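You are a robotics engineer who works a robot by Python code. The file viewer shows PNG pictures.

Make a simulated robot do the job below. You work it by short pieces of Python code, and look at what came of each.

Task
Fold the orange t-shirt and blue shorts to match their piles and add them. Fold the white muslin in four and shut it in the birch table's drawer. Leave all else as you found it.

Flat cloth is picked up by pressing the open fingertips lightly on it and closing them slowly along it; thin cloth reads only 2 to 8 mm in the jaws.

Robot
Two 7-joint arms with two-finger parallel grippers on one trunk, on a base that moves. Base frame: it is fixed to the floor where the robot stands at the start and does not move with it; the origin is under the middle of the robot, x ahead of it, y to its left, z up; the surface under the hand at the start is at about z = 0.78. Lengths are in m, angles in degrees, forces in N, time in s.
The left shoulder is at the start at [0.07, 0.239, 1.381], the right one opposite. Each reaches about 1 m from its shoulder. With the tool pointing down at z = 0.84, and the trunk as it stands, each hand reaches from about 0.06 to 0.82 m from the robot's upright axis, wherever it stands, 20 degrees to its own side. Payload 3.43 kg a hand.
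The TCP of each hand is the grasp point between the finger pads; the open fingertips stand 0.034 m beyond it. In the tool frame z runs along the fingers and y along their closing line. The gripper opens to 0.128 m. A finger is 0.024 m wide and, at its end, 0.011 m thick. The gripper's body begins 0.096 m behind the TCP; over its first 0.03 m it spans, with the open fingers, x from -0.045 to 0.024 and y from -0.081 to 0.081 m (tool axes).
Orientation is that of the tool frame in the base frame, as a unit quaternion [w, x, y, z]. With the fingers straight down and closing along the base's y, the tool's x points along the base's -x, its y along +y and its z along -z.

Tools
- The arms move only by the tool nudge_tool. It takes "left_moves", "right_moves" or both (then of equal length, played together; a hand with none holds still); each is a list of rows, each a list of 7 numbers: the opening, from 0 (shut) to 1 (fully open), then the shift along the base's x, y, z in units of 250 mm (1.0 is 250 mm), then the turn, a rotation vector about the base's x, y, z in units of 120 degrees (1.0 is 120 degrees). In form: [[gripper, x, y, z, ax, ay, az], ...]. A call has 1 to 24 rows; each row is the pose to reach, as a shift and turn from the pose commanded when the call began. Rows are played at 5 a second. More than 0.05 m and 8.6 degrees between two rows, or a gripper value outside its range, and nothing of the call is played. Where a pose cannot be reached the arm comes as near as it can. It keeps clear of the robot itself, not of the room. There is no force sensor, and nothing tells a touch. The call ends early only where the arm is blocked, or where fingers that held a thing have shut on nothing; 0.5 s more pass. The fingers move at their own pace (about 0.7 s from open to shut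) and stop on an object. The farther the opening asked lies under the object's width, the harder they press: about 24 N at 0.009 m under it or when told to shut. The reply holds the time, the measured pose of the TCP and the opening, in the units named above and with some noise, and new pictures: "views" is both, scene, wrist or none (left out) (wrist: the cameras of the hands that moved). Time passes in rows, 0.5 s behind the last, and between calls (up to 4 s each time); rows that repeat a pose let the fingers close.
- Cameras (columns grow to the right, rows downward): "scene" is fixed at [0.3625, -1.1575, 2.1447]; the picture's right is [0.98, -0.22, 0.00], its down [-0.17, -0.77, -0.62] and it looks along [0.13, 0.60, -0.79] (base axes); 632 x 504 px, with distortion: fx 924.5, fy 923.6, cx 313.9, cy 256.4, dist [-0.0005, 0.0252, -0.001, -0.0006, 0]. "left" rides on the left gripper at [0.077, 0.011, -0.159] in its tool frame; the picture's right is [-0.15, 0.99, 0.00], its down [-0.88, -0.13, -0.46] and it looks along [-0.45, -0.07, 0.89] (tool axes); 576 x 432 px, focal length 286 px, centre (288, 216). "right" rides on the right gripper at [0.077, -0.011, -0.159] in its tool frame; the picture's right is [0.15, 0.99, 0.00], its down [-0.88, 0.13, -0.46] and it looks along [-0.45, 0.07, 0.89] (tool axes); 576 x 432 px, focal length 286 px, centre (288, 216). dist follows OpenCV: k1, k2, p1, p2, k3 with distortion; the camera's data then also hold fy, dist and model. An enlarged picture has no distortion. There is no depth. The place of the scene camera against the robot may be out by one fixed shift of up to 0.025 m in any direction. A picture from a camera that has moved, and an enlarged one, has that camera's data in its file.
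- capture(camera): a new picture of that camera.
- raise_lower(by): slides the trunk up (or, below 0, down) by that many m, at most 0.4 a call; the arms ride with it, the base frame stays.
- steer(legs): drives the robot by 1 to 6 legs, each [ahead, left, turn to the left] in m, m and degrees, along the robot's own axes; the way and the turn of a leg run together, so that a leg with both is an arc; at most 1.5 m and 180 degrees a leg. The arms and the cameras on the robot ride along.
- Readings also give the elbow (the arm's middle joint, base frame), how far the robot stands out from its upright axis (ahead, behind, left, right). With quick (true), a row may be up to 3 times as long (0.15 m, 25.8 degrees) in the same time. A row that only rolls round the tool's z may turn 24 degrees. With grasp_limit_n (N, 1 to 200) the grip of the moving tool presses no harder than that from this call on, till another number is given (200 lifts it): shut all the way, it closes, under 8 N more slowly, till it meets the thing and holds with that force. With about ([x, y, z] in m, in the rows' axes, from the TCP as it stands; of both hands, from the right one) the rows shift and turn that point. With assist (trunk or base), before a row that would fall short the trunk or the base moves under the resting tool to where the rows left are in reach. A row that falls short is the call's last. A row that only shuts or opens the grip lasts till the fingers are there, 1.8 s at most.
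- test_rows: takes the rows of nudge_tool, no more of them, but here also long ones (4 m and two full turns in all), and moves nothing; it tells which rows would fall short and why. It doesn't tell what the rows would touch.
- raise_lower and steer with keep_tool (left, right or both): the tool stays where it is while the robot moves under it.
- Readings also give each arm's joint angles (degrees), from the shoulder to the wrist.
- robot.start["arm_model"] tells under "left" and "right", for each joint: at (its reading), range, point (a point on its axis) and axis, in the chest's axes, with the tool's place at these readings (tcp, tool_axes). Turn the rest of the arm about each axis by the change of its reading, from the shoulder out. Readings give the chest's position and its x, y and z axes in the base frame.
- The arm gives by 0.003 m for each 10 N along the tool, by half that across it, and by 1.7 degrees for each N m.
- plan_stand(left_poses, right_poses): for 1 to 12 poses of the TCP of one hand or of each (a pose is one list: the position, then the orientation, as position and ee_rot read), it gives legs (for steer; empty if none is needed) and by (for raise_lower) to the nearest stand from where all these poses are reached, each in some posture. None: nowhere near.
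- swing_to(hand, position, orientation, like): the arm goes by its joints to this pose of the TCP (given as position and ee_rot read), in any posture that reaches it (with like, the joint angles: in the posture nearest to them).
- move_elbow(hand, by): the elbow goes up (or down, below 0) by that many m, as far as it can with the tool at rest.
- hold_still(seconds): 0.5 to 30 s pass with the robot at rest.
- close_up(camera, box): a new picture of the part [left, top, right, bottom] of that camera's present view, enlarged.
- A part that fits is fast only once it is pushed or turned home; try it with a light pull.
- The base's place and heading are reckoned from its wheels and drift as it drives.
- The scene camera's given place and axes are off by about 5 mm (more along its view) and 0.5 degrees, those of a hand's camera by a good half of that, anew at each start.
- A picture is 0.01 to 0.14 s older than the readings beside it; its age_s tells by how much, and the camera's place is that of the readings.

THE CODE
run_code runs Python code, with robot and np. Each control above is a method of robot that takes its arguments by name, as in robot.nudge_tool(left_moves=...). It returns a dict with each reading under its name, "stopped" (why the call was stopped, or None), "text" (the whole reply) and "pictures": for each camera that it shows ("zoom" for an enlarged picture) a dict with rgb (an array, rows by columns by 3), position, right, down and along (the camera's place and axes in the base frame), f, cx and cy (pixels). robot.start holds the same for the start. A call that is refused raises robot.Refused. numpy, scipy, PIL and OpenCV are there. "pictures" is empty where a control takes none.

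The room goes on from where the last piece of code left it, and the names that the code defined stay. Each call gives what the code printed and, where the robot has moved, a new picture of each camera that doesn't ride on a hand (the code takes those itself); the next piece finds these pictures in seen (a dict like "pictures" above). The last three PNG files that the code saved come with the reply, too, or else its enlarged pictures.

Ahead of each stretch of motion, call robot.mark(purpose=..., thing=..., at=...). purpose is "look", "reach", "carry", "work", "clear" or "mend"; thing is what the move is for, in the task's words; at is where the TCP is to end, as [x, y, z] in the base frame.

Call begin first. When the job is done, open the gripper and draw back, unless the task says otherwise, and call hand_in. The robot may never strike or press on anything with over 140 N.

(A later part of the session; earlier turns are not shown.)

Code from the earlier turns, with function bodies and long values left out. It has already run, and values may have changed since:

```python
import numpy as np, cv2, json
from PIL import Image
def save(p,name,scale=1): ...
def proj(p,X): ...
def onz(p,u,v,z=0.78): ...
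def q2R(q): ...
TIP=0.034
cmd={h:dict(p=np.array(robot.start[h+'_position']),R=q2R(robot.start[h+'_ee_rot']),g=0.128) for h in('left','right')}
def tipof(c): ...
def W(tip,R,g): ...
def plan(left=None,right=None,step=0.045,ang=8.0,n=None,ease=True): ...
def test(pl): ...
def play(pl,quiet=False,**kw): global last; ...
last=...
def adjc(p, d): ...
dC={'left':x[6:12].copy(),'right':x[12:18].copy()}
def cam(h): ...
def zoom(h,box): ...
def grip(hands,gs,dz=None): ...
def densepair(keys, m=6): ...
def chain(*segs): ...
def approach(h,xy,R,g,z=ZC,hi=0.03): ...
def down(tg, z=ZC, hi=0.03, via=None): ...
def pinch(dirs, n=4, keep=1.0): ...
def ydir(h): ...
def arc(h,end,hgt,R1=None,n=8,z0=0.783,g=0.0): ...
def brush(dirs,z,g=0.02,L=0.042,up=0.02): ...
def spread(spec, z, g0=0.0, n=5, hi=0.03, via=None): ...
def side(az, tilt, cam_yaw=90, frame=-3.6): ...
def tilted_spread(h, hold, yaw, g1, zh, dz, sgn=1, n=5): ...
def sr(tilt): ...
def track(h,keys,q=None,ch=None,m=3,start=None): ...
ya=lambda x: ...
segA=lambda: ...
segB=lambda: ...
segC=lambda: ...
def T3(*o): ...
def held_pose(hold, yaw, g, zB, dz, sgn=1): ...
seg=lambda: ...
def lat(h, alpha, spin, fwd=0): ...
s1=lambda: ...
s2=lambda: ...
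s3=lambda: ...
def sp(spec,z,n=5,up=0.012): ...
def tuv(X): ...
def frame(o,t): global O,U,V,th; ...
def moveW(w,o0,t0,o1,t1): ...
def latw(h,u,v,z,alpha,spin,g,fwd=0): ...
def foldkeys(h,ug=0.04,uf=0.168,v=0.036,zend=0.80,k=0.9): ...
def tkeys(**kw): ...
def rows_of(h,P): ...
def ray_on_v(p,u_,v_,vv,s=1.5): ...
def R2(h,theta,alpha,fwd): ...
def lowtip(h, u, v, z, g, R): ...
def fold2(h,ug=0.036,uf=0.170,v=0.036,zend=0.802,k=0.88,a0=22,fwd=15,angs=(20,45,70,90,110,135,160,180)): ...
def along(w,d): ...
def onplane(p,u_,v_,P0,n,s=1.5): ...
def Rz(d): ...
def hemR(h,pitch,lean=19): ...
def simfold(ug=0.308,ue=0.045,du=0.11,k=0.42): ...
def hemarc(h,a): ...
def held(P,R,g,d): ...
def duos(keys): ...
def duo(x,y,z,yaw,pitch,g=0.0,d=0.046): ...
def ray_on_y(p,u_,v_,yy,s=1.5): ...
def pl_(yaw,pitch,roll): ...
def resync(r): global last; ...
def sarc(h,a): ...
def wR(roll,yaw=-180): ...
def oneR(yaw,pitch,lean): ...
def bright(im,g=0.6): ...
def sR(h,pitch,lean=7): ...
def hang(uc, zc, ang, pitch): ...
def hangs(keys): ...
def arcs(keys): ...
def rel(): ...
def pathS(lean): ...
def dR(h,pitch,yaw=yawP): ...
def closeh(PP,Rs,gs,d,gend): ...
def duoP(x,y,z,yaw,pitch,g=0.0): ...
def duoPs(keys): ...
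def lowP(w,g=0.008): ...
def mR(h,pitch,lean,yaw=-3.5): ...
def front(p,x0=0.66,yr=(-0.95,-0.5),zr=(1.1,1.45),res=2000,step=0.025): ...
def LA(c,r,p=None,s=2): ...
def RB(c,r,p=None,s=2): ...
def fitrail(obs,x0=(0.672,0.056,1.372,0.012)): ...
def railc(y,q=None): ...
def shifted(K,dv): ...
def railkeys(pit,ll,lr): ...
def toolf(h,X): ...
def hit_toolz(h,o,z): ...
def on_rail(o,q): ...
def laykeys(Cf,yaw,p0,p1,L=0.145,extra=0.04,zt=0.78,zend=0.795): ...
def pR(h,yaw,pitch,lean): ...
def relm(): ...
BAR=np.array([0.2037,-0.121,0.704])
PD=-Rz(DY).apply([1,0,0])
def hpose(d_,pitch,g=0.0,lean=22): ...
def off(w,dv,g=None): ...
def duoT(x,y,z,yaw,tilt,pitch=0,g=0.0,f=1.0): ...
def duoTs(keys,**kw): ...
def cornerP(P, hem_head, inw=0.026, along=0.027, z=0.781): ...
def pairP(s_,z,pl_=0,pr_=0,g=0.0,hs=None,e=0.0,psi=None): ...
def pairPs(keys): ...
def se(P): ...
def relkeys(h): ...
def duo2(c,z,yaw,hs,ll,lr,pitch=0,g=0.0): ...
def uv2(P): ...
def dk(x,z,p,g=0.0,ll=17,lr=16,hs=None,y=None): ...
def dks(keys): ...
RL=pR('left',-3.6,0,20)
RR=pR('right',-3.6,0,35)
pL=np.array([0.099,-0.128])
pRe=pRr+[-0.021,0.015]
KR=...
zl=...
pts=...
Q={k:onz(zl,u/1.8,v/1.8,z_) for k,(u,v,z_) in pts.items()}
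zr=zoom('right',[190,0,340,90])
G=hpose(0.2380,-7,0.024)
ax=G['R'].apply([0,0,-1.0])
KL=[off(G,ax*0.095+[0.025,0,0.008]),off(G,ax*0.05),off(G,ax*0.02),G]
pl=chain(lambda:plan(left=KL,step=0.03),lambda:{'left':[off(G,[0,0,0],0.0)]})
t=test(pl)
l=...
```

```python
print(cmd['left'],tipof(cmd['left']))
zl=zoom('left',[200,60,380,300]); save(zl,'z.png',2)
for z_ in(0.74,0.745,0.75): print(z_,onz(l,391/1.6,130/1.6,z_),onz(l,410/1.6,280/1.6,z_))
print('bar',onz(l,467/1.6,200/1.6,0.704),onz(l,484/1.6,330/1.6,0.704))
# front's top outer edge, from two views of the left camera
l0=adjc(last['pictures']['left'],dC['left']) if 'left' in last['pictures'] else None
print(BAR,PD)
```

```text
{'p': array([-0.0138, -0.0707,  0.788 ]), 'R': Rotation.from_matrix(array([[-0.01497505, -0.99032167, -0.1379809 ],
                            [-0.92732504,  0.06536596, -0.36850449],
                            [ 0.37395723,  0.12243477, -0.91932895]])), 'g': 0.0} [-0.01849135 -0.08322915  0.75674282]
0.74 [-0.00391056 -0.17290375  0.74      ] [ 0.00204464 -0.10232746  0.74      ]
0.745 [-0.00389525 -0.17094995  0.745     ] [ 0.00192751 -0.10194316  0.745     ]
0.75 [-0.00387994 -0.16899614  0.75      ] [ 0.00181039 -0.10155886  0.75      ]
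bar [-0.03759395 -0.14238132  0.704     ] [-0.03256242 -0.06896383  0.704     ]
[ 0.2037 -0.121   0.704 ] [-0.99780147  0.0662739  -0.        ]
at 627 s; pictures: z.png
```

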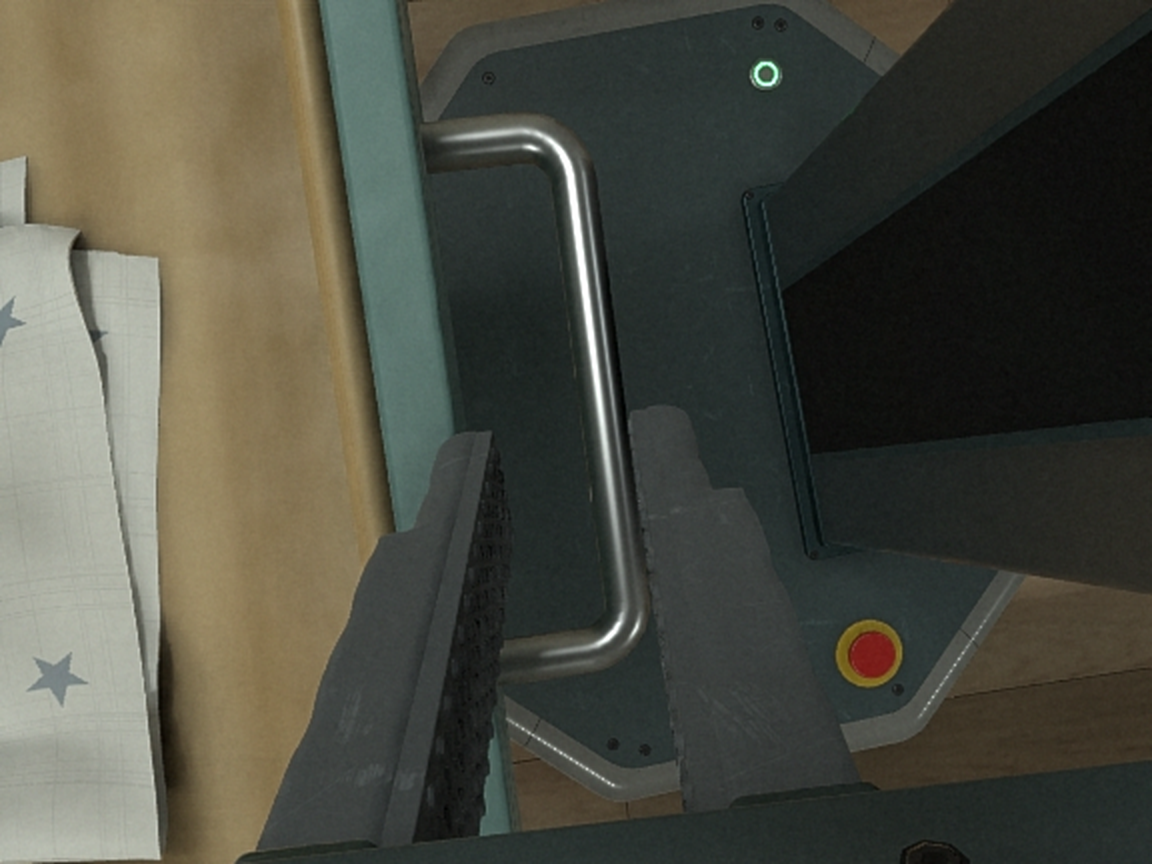

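```python
DO=0.0185
G=hpose(0.2385+DO+0.005,-8,0.0); ax=G['R'].apply([0,0,-1.0])
cmd['left']['g']=0.026
KL=[dict(p=cmd['left']['p']+[-0.02,0,0.003],R=G['R'],g=0.012),off(G,ax*0.055+[-0.004,0,0]),off(G,ax*0.02+[-0.002,0,0]),G]
pl=plan(left=KL,step=0.022)
print([np.round(tipof(k),3) for k in pl['left']])
t=test(pl)
tkeys(left=KL+[hpose(0.2385+DO,-7.5),hpose(0.12+DO,-1),hpose(0.06+DO,5),hpose(DO-0.008,9)])
if 'every row' in t['text']:
    robot.mark(purpose='reach',thing="birch table's drawer",at=list(G['p']))
    r=play(pl)
    l=cam('left'); save(l,'l.png',1.6)
```

```text
[array([-0.03 , -0.083,  0.759]), array([-0.048, -0.085,  0.753]), array([-0.057, -0.091,  0.735]), array([-0.059, -0.099,  0.716]), array([-0.06 , -0.106,  0.697]), array([-0.06 , -0.11 ,  0.688])]
6 rows: every row is in reach
every row is in reach
left tip [-0.0603 -0.1084  0.6878] err mm [ 0.   1.4 -0.6] deg 0.1 gap 0.0 elbow [-0.012, 0.321, 1.008] q [11.1, 32.2, -93.9, 115.9, -162.0, 61.5, -2.6]
right tip [ 0.2199 -0.3687  0.9297] err mm [-0.2  1.3 -0.3] deg 0.3 gap 0.061 elbow [0.077, -0.742, 1.272] q [55.2, 67.4, -86.3, 132.0, -109.0, 62.6, -22.2]
t 629.6 stopped None chest [-0.151, -0.1203, 1.3811]
at 630 s; pictures: scene, l.png
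```

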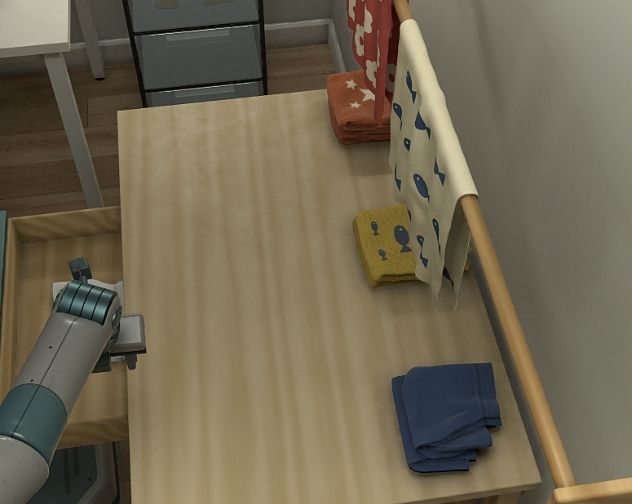

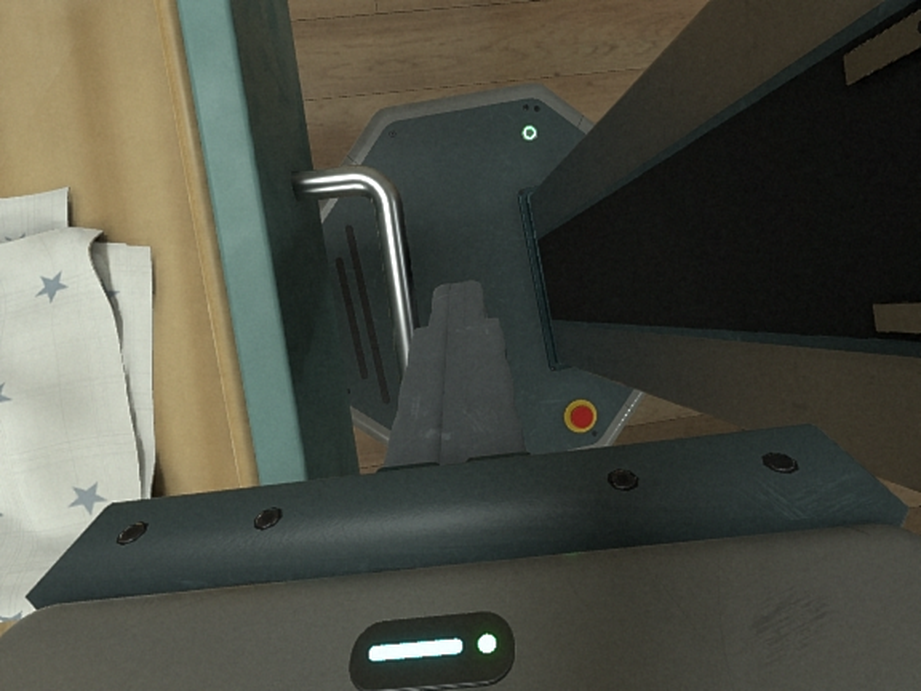

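```python
pl=chain(lambda:{'left':[hpose(0.2385+DO-0.001,-8),hpose(0.2385+DO-0.009,-7.5)]},
         lambda:plan(left=[hpose(0.12+DO,-1),hpose(0.06+DO,5),hpose(0.022+DO,8)],step=0.02),
         lambda:{'left':[hpose(DO+d,9) for d in(0.012,0.004,-0.002,-0.007)]})
t=test(pl)
if 'every row' in t['text']:
    robot.mark(purpose='work',thing="birch table's drawer",at=list(pl['left'][-1]['p']))
    r=play(pl)
    l=cam('left'); save(l,'l.png',1.6)
    zs=zoom('scene',[60,190,200,480]); save(zs,'zs.png',1.6)
    c=np.array(r['left_position'])+q2R(r['left_ee_rot']).apply([0,0,TIP-0.017]); print('d of hand',(c-BAR)@PD-DO)
```

```text
18 rows: every row is in reach
left tip [ 0.1868 -0.1256  0.6857] err mm [-6.7  1.  -2.6] deg 1.3 gap 0.0 elbow [0.101, 0.296, 1.035] q [27.9, 28.5, -89.1, 103.9, -154.4, 54.6, -11.8]
right tip [ 0.2196 -0.3687  0.9297] err mm [-0.5  1.3 -0.3] deg 0.3 gap 0.061 elbow [0.077, -0.742, 1.272] q [55.1, 67.4, -86.3, 132.0, -109.0, 62.6, -22.2]
t 633.6 stopped None chest [-0.1513, -0.1204, 1.3812]
d of hand 0.00010843169203640993
at 634 s; pictures: scene, l.png, zs.png
```

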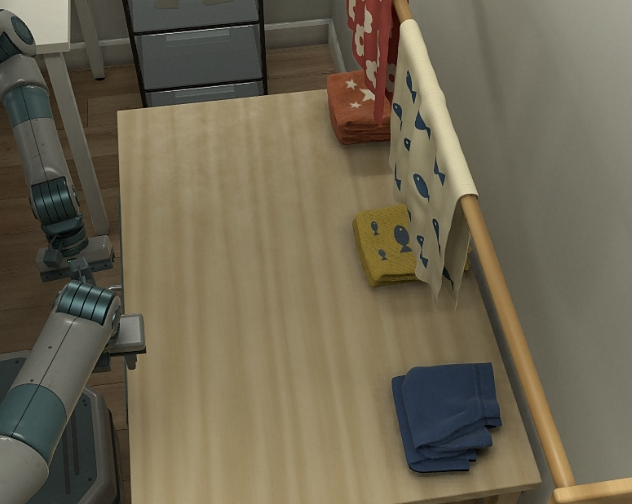

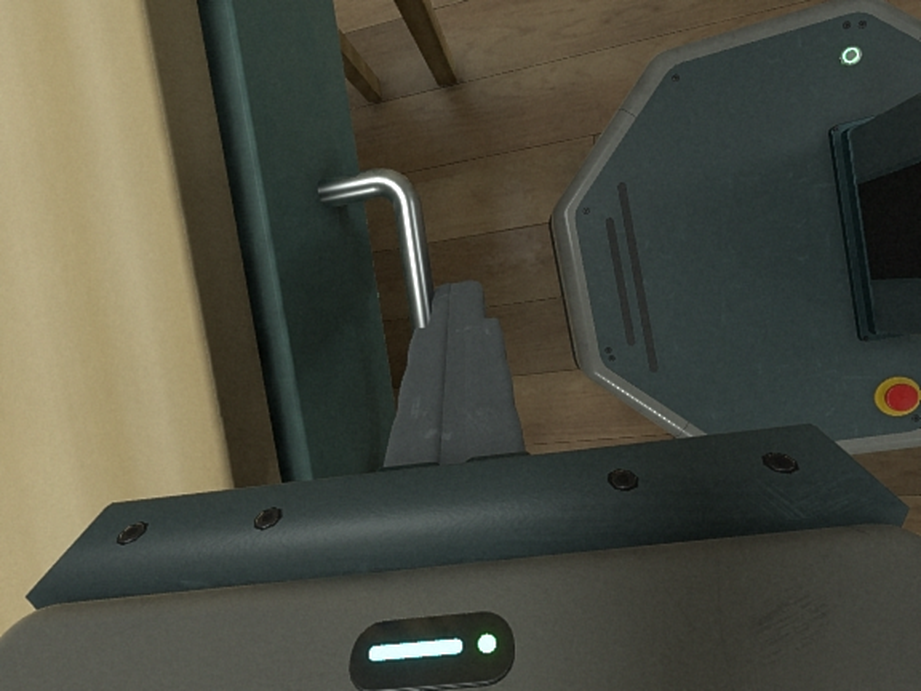

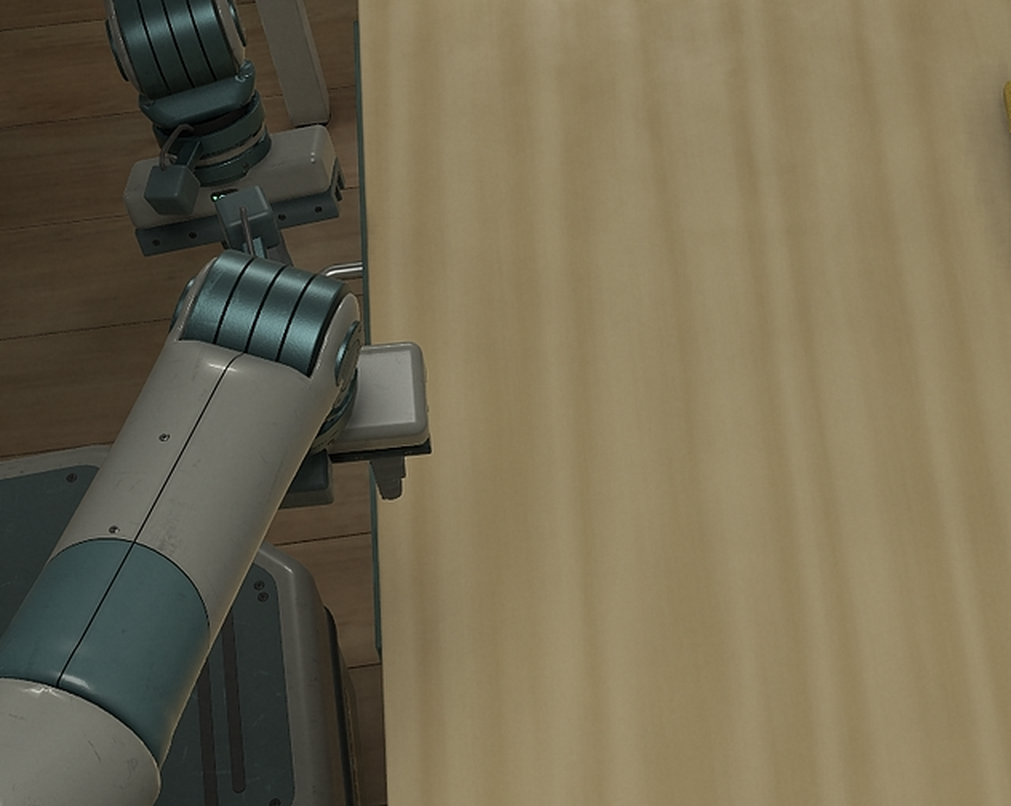

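```python
s=cam('scene'); s0=robot.start['pictures']['scene']['rgb']
box=(100,190,160,450)
A=Image.fromarray(s0).crop(box).resize((360,1560),Image.LANCZOS);B=Image.fromarray(s['rgb']).crop(box).resize((360,1560),Image.LANCZOS)
A=np.array(A);B=np.array(B)
save(np.hstack([A[:780],B[:780],A[780:],B[780:]]),'cmp.png')
for u,v in[(408,220),(419,300)]:
    P=onz(l,u/1.6,v/1.6,0.704); print(P,(P-BAR)@PD)
```

```text
[ 0.19785014 -0.16652086  0.704     ] 0.0028201563137300752
[ 0.20048428 -0.13341646  0.704     ] 0.0023857664517649775
at 634 s; pictures: cmp.png
```

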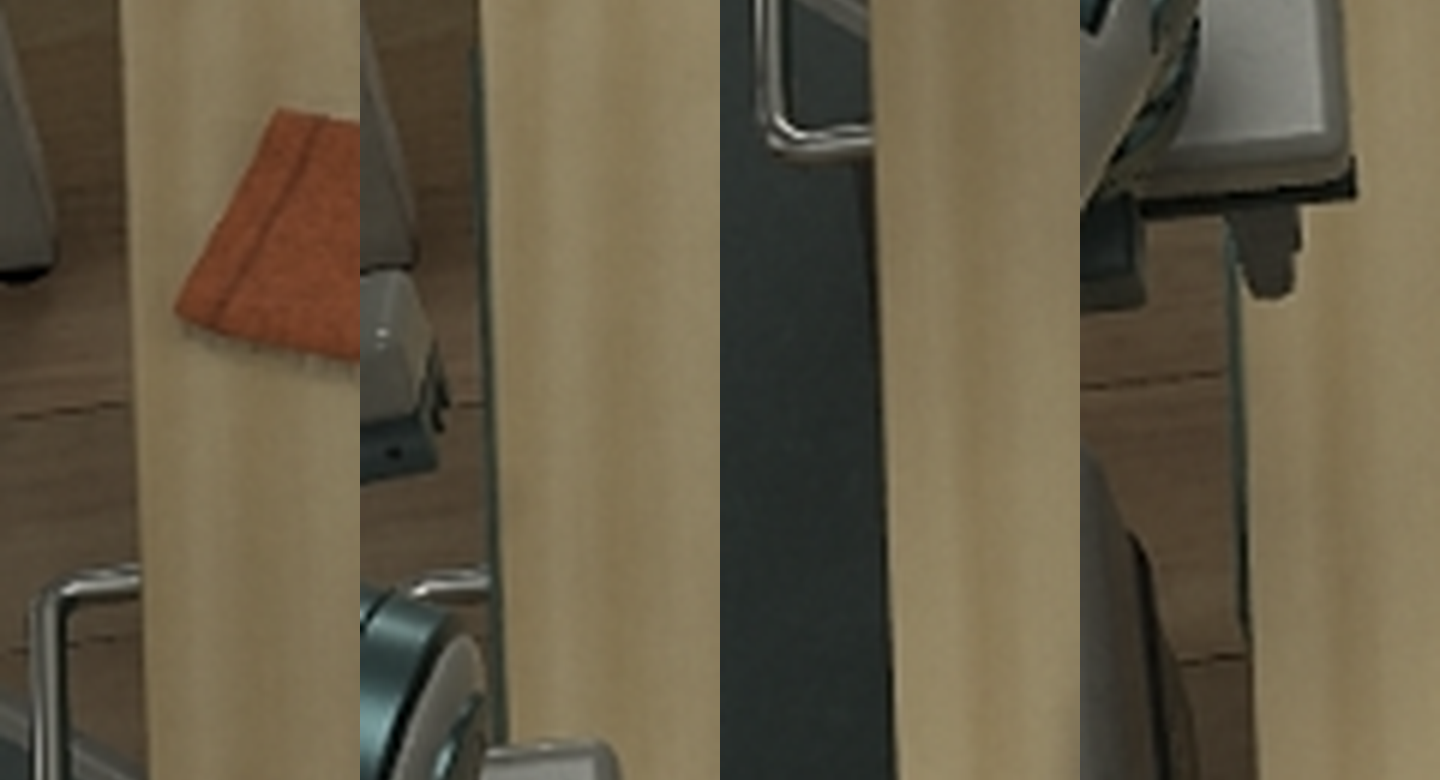

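```python
r=play({'left':[hpose(DO+d,9) for d in(-0.011,-0.014)]})
c=np.array(r['left_position'])+q2R(r['left_ee_rot']).apply([0,0,TIP-0.017]); print('d of hand',(c-BAR)@PD-DO)
l=cam('left'); save(l,'l.png',1.6)
s=cam('scene');B=np.array(Image.fromarray(s['rgb']).crop(box).resize((360,1560),Image.LANCZOS))
save(np.hstack([A[:780],B[:780],A[780:],B[780:]]),'cmp.png')
```

```text
left tip [ 0.1904 -0.126   0.6858] err mm [-10.1   1.2  -2.6] deg 1.3 gap 0.0 elbow [0.103, 0.295, 1.036] q [28.2, 28.3, -89.1, 103.4, -153.7, 54.3, -12.1]
right tip [ 0.219  -0.3687  0.93  ] err mm [-1.1  1.3  0. ] deg 0.3 gap 0.061 elbow [0.077, -0.742, 1.272] q [55.1, 67.3, -86.3, 131.9, -109.0, 62.6, -22.3]
t 634.4 stopped None chest [-0.1525, -0.1203, 1.3814]
d of hand -0.003503278692223182
at 634 s; pictures: scene, l.png, cmp.png
```

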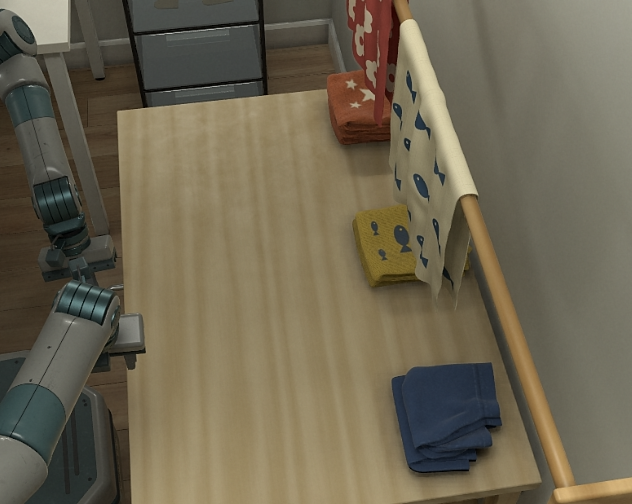

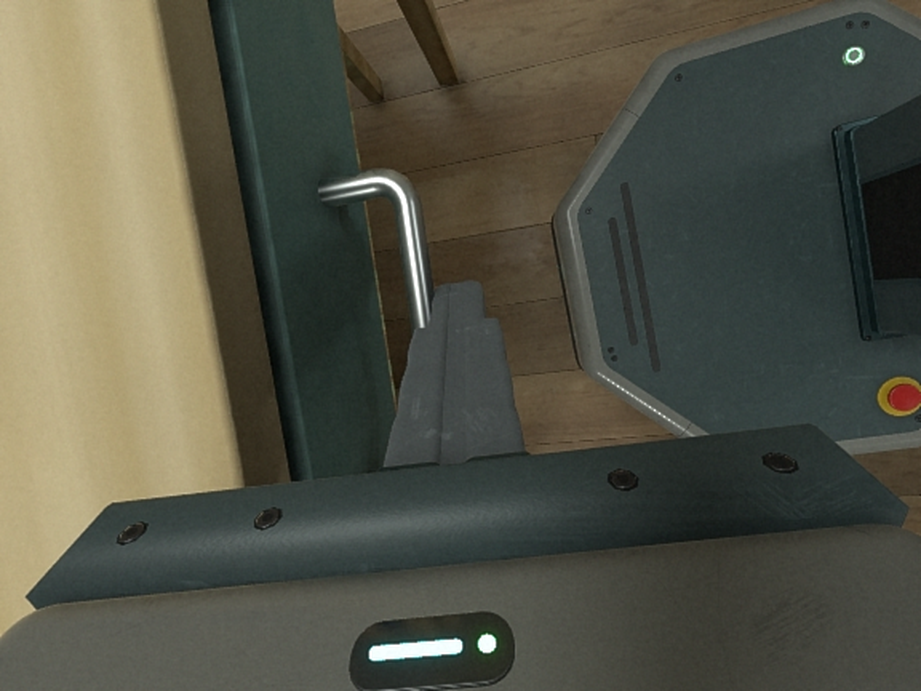

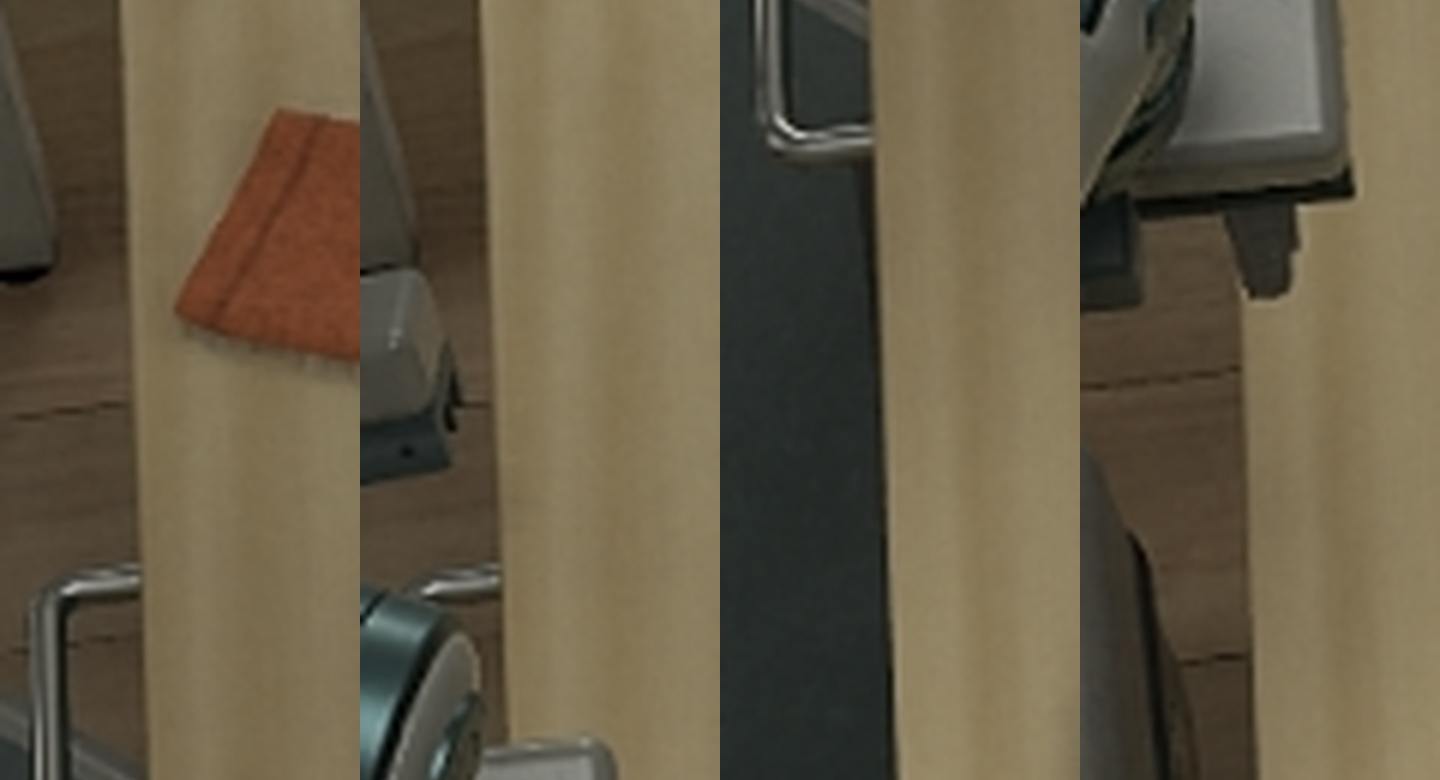

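```python
KL=[hpose(DO+0.02,7),W([0.15,-0.095,0.76],pR('left',-3.8,2,22),0.02),W([0.15,-0.02,0.87],pR('left',-3.8,-3,20),0.07),W([0.17,0.09,0.94],pR('left',-3.8,-4,18),0.11)]
c=cmd['right']
KR=[off(c,[0,0,0]),off(c,[-0.01,-0.005,0.003],0.07),off(c,[-0.03,-0.015,0.008],0.09),off(c,[-0.05,-0.03,0.012],0.11)]
pl=chain(lambda:{'left':[hpose(DO-0.002,9),hpose(DO+0.01,8)]},lambda:plan(left=KL,right=KR,step=0.04))
t=test(pl)
if 'every row' in t['text']:
    robot.mark(purpose='clear',thing="birch table's drawer",at=list(pl['left'][-1]['p']))
    r=play(pl)
    s=cam('scene')
    save(np.hstack([s0,s['rgb']]),'both.png',1.3)
    za=zoom('scene',[300,50,440,170]); zb=zoom('scene',[370,345,530,490]); save(np.hstack([za['rgb'],zb['rgb']]),'piles.png',1.2)
    B=np.array(Image.fromarray(s['rgb']).crop(box).resize((360,1560),Image.LANCZOS))
    save(np.hstack([A[:780],B[:780],A[780:],B[780:]]),'cmp.png')
```

```text
12 rows: every row is in reach
left tip [0.1706 0.0915 0.9393] err mm [ 0.8  1.6 -0.8] deg 0.4 gap 0.1096 elbow [0.081, 0.491, 1.239] q [47.6, 63.9, -79.8, 139.7, -113.3, 70.0, -20.1]
right tip [ 0.1701 -0.398   0.9417] err mm [ 0.1  1.9 -0.4] deg 0.2 gap 0.111 elbow [0.025, -0.766, 1.3] q [52.5, 75.9, -86.8, 138.3, -110.4, 59.9, -23.9]
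t 638.1 stopped None chest [-0.1504, -0.1194, 1.3809]
at 638 s; pictures: scene, both.png, piles.png, cmp.png
```

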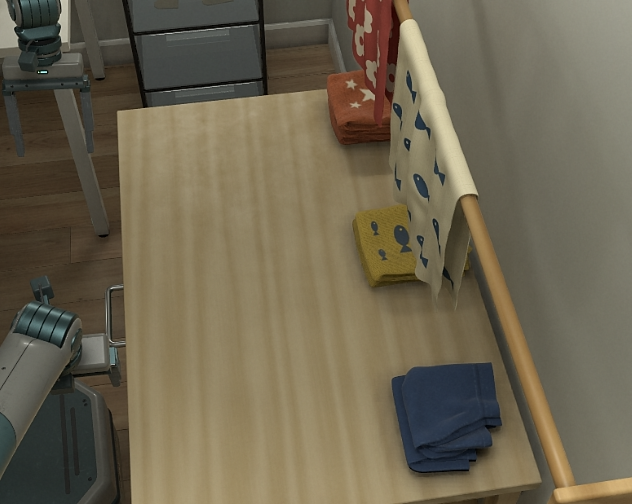

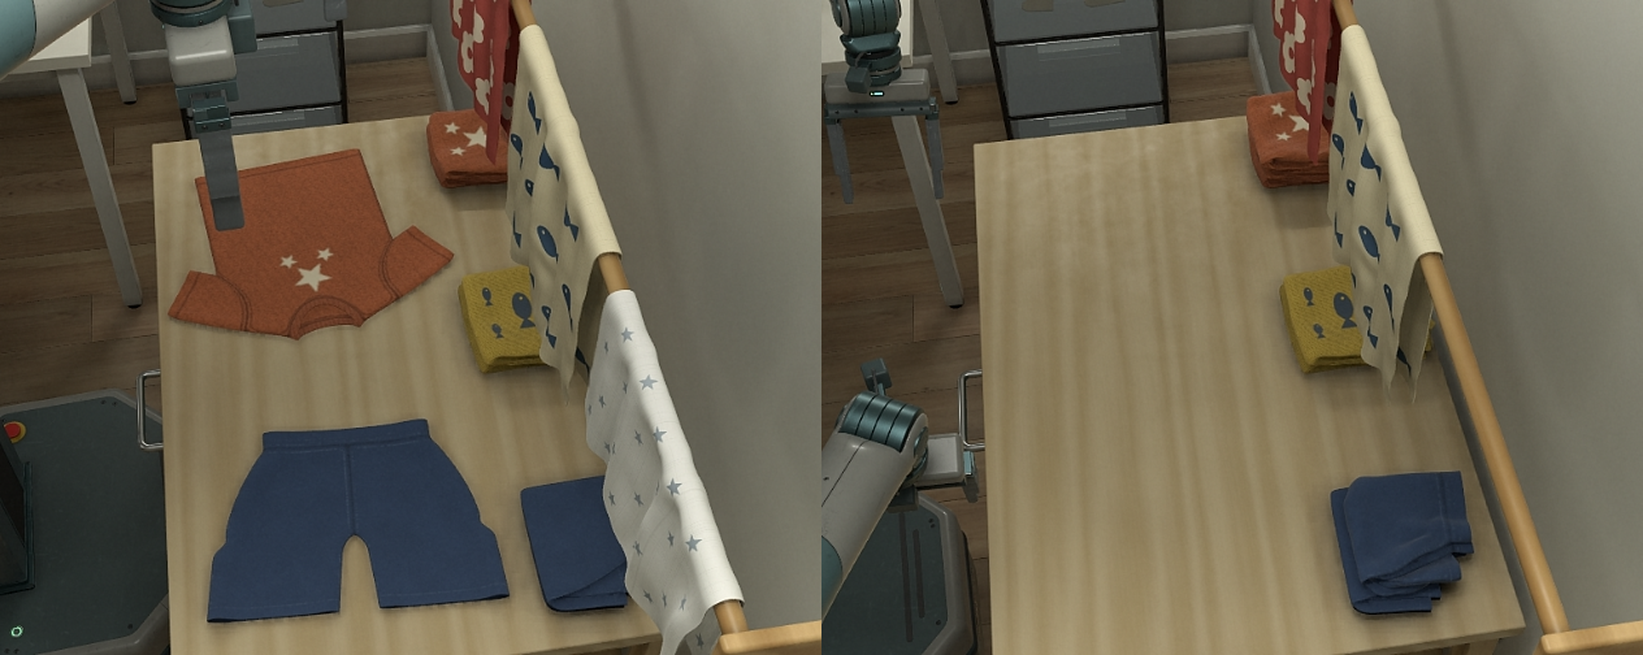

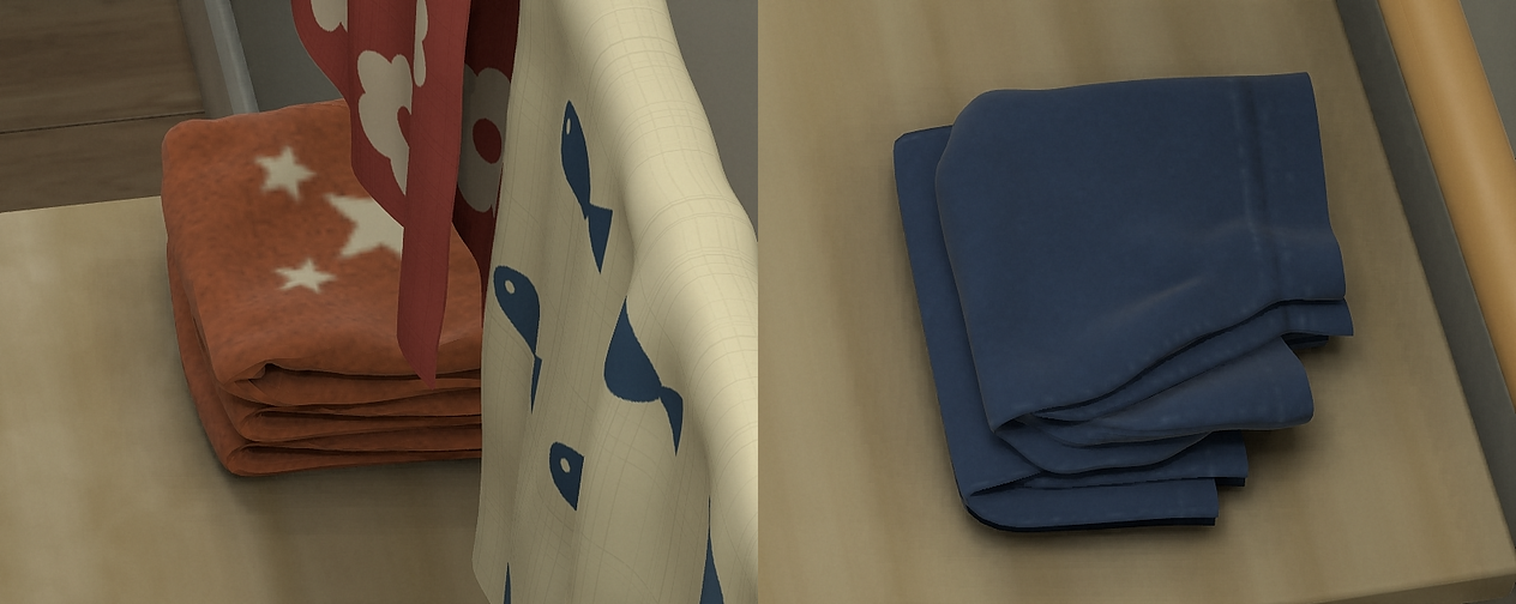

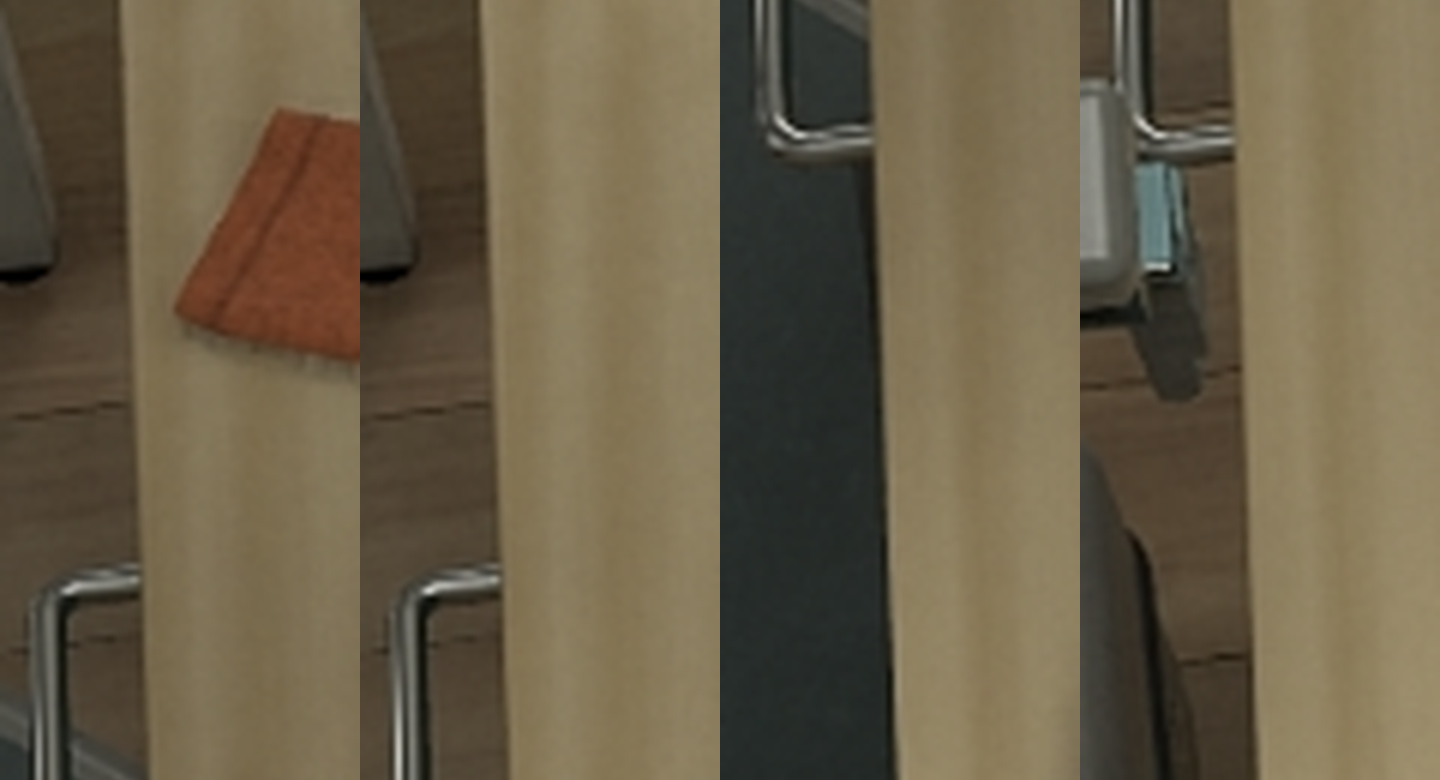

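Request:
hand_in()

```text
Handed in.
```

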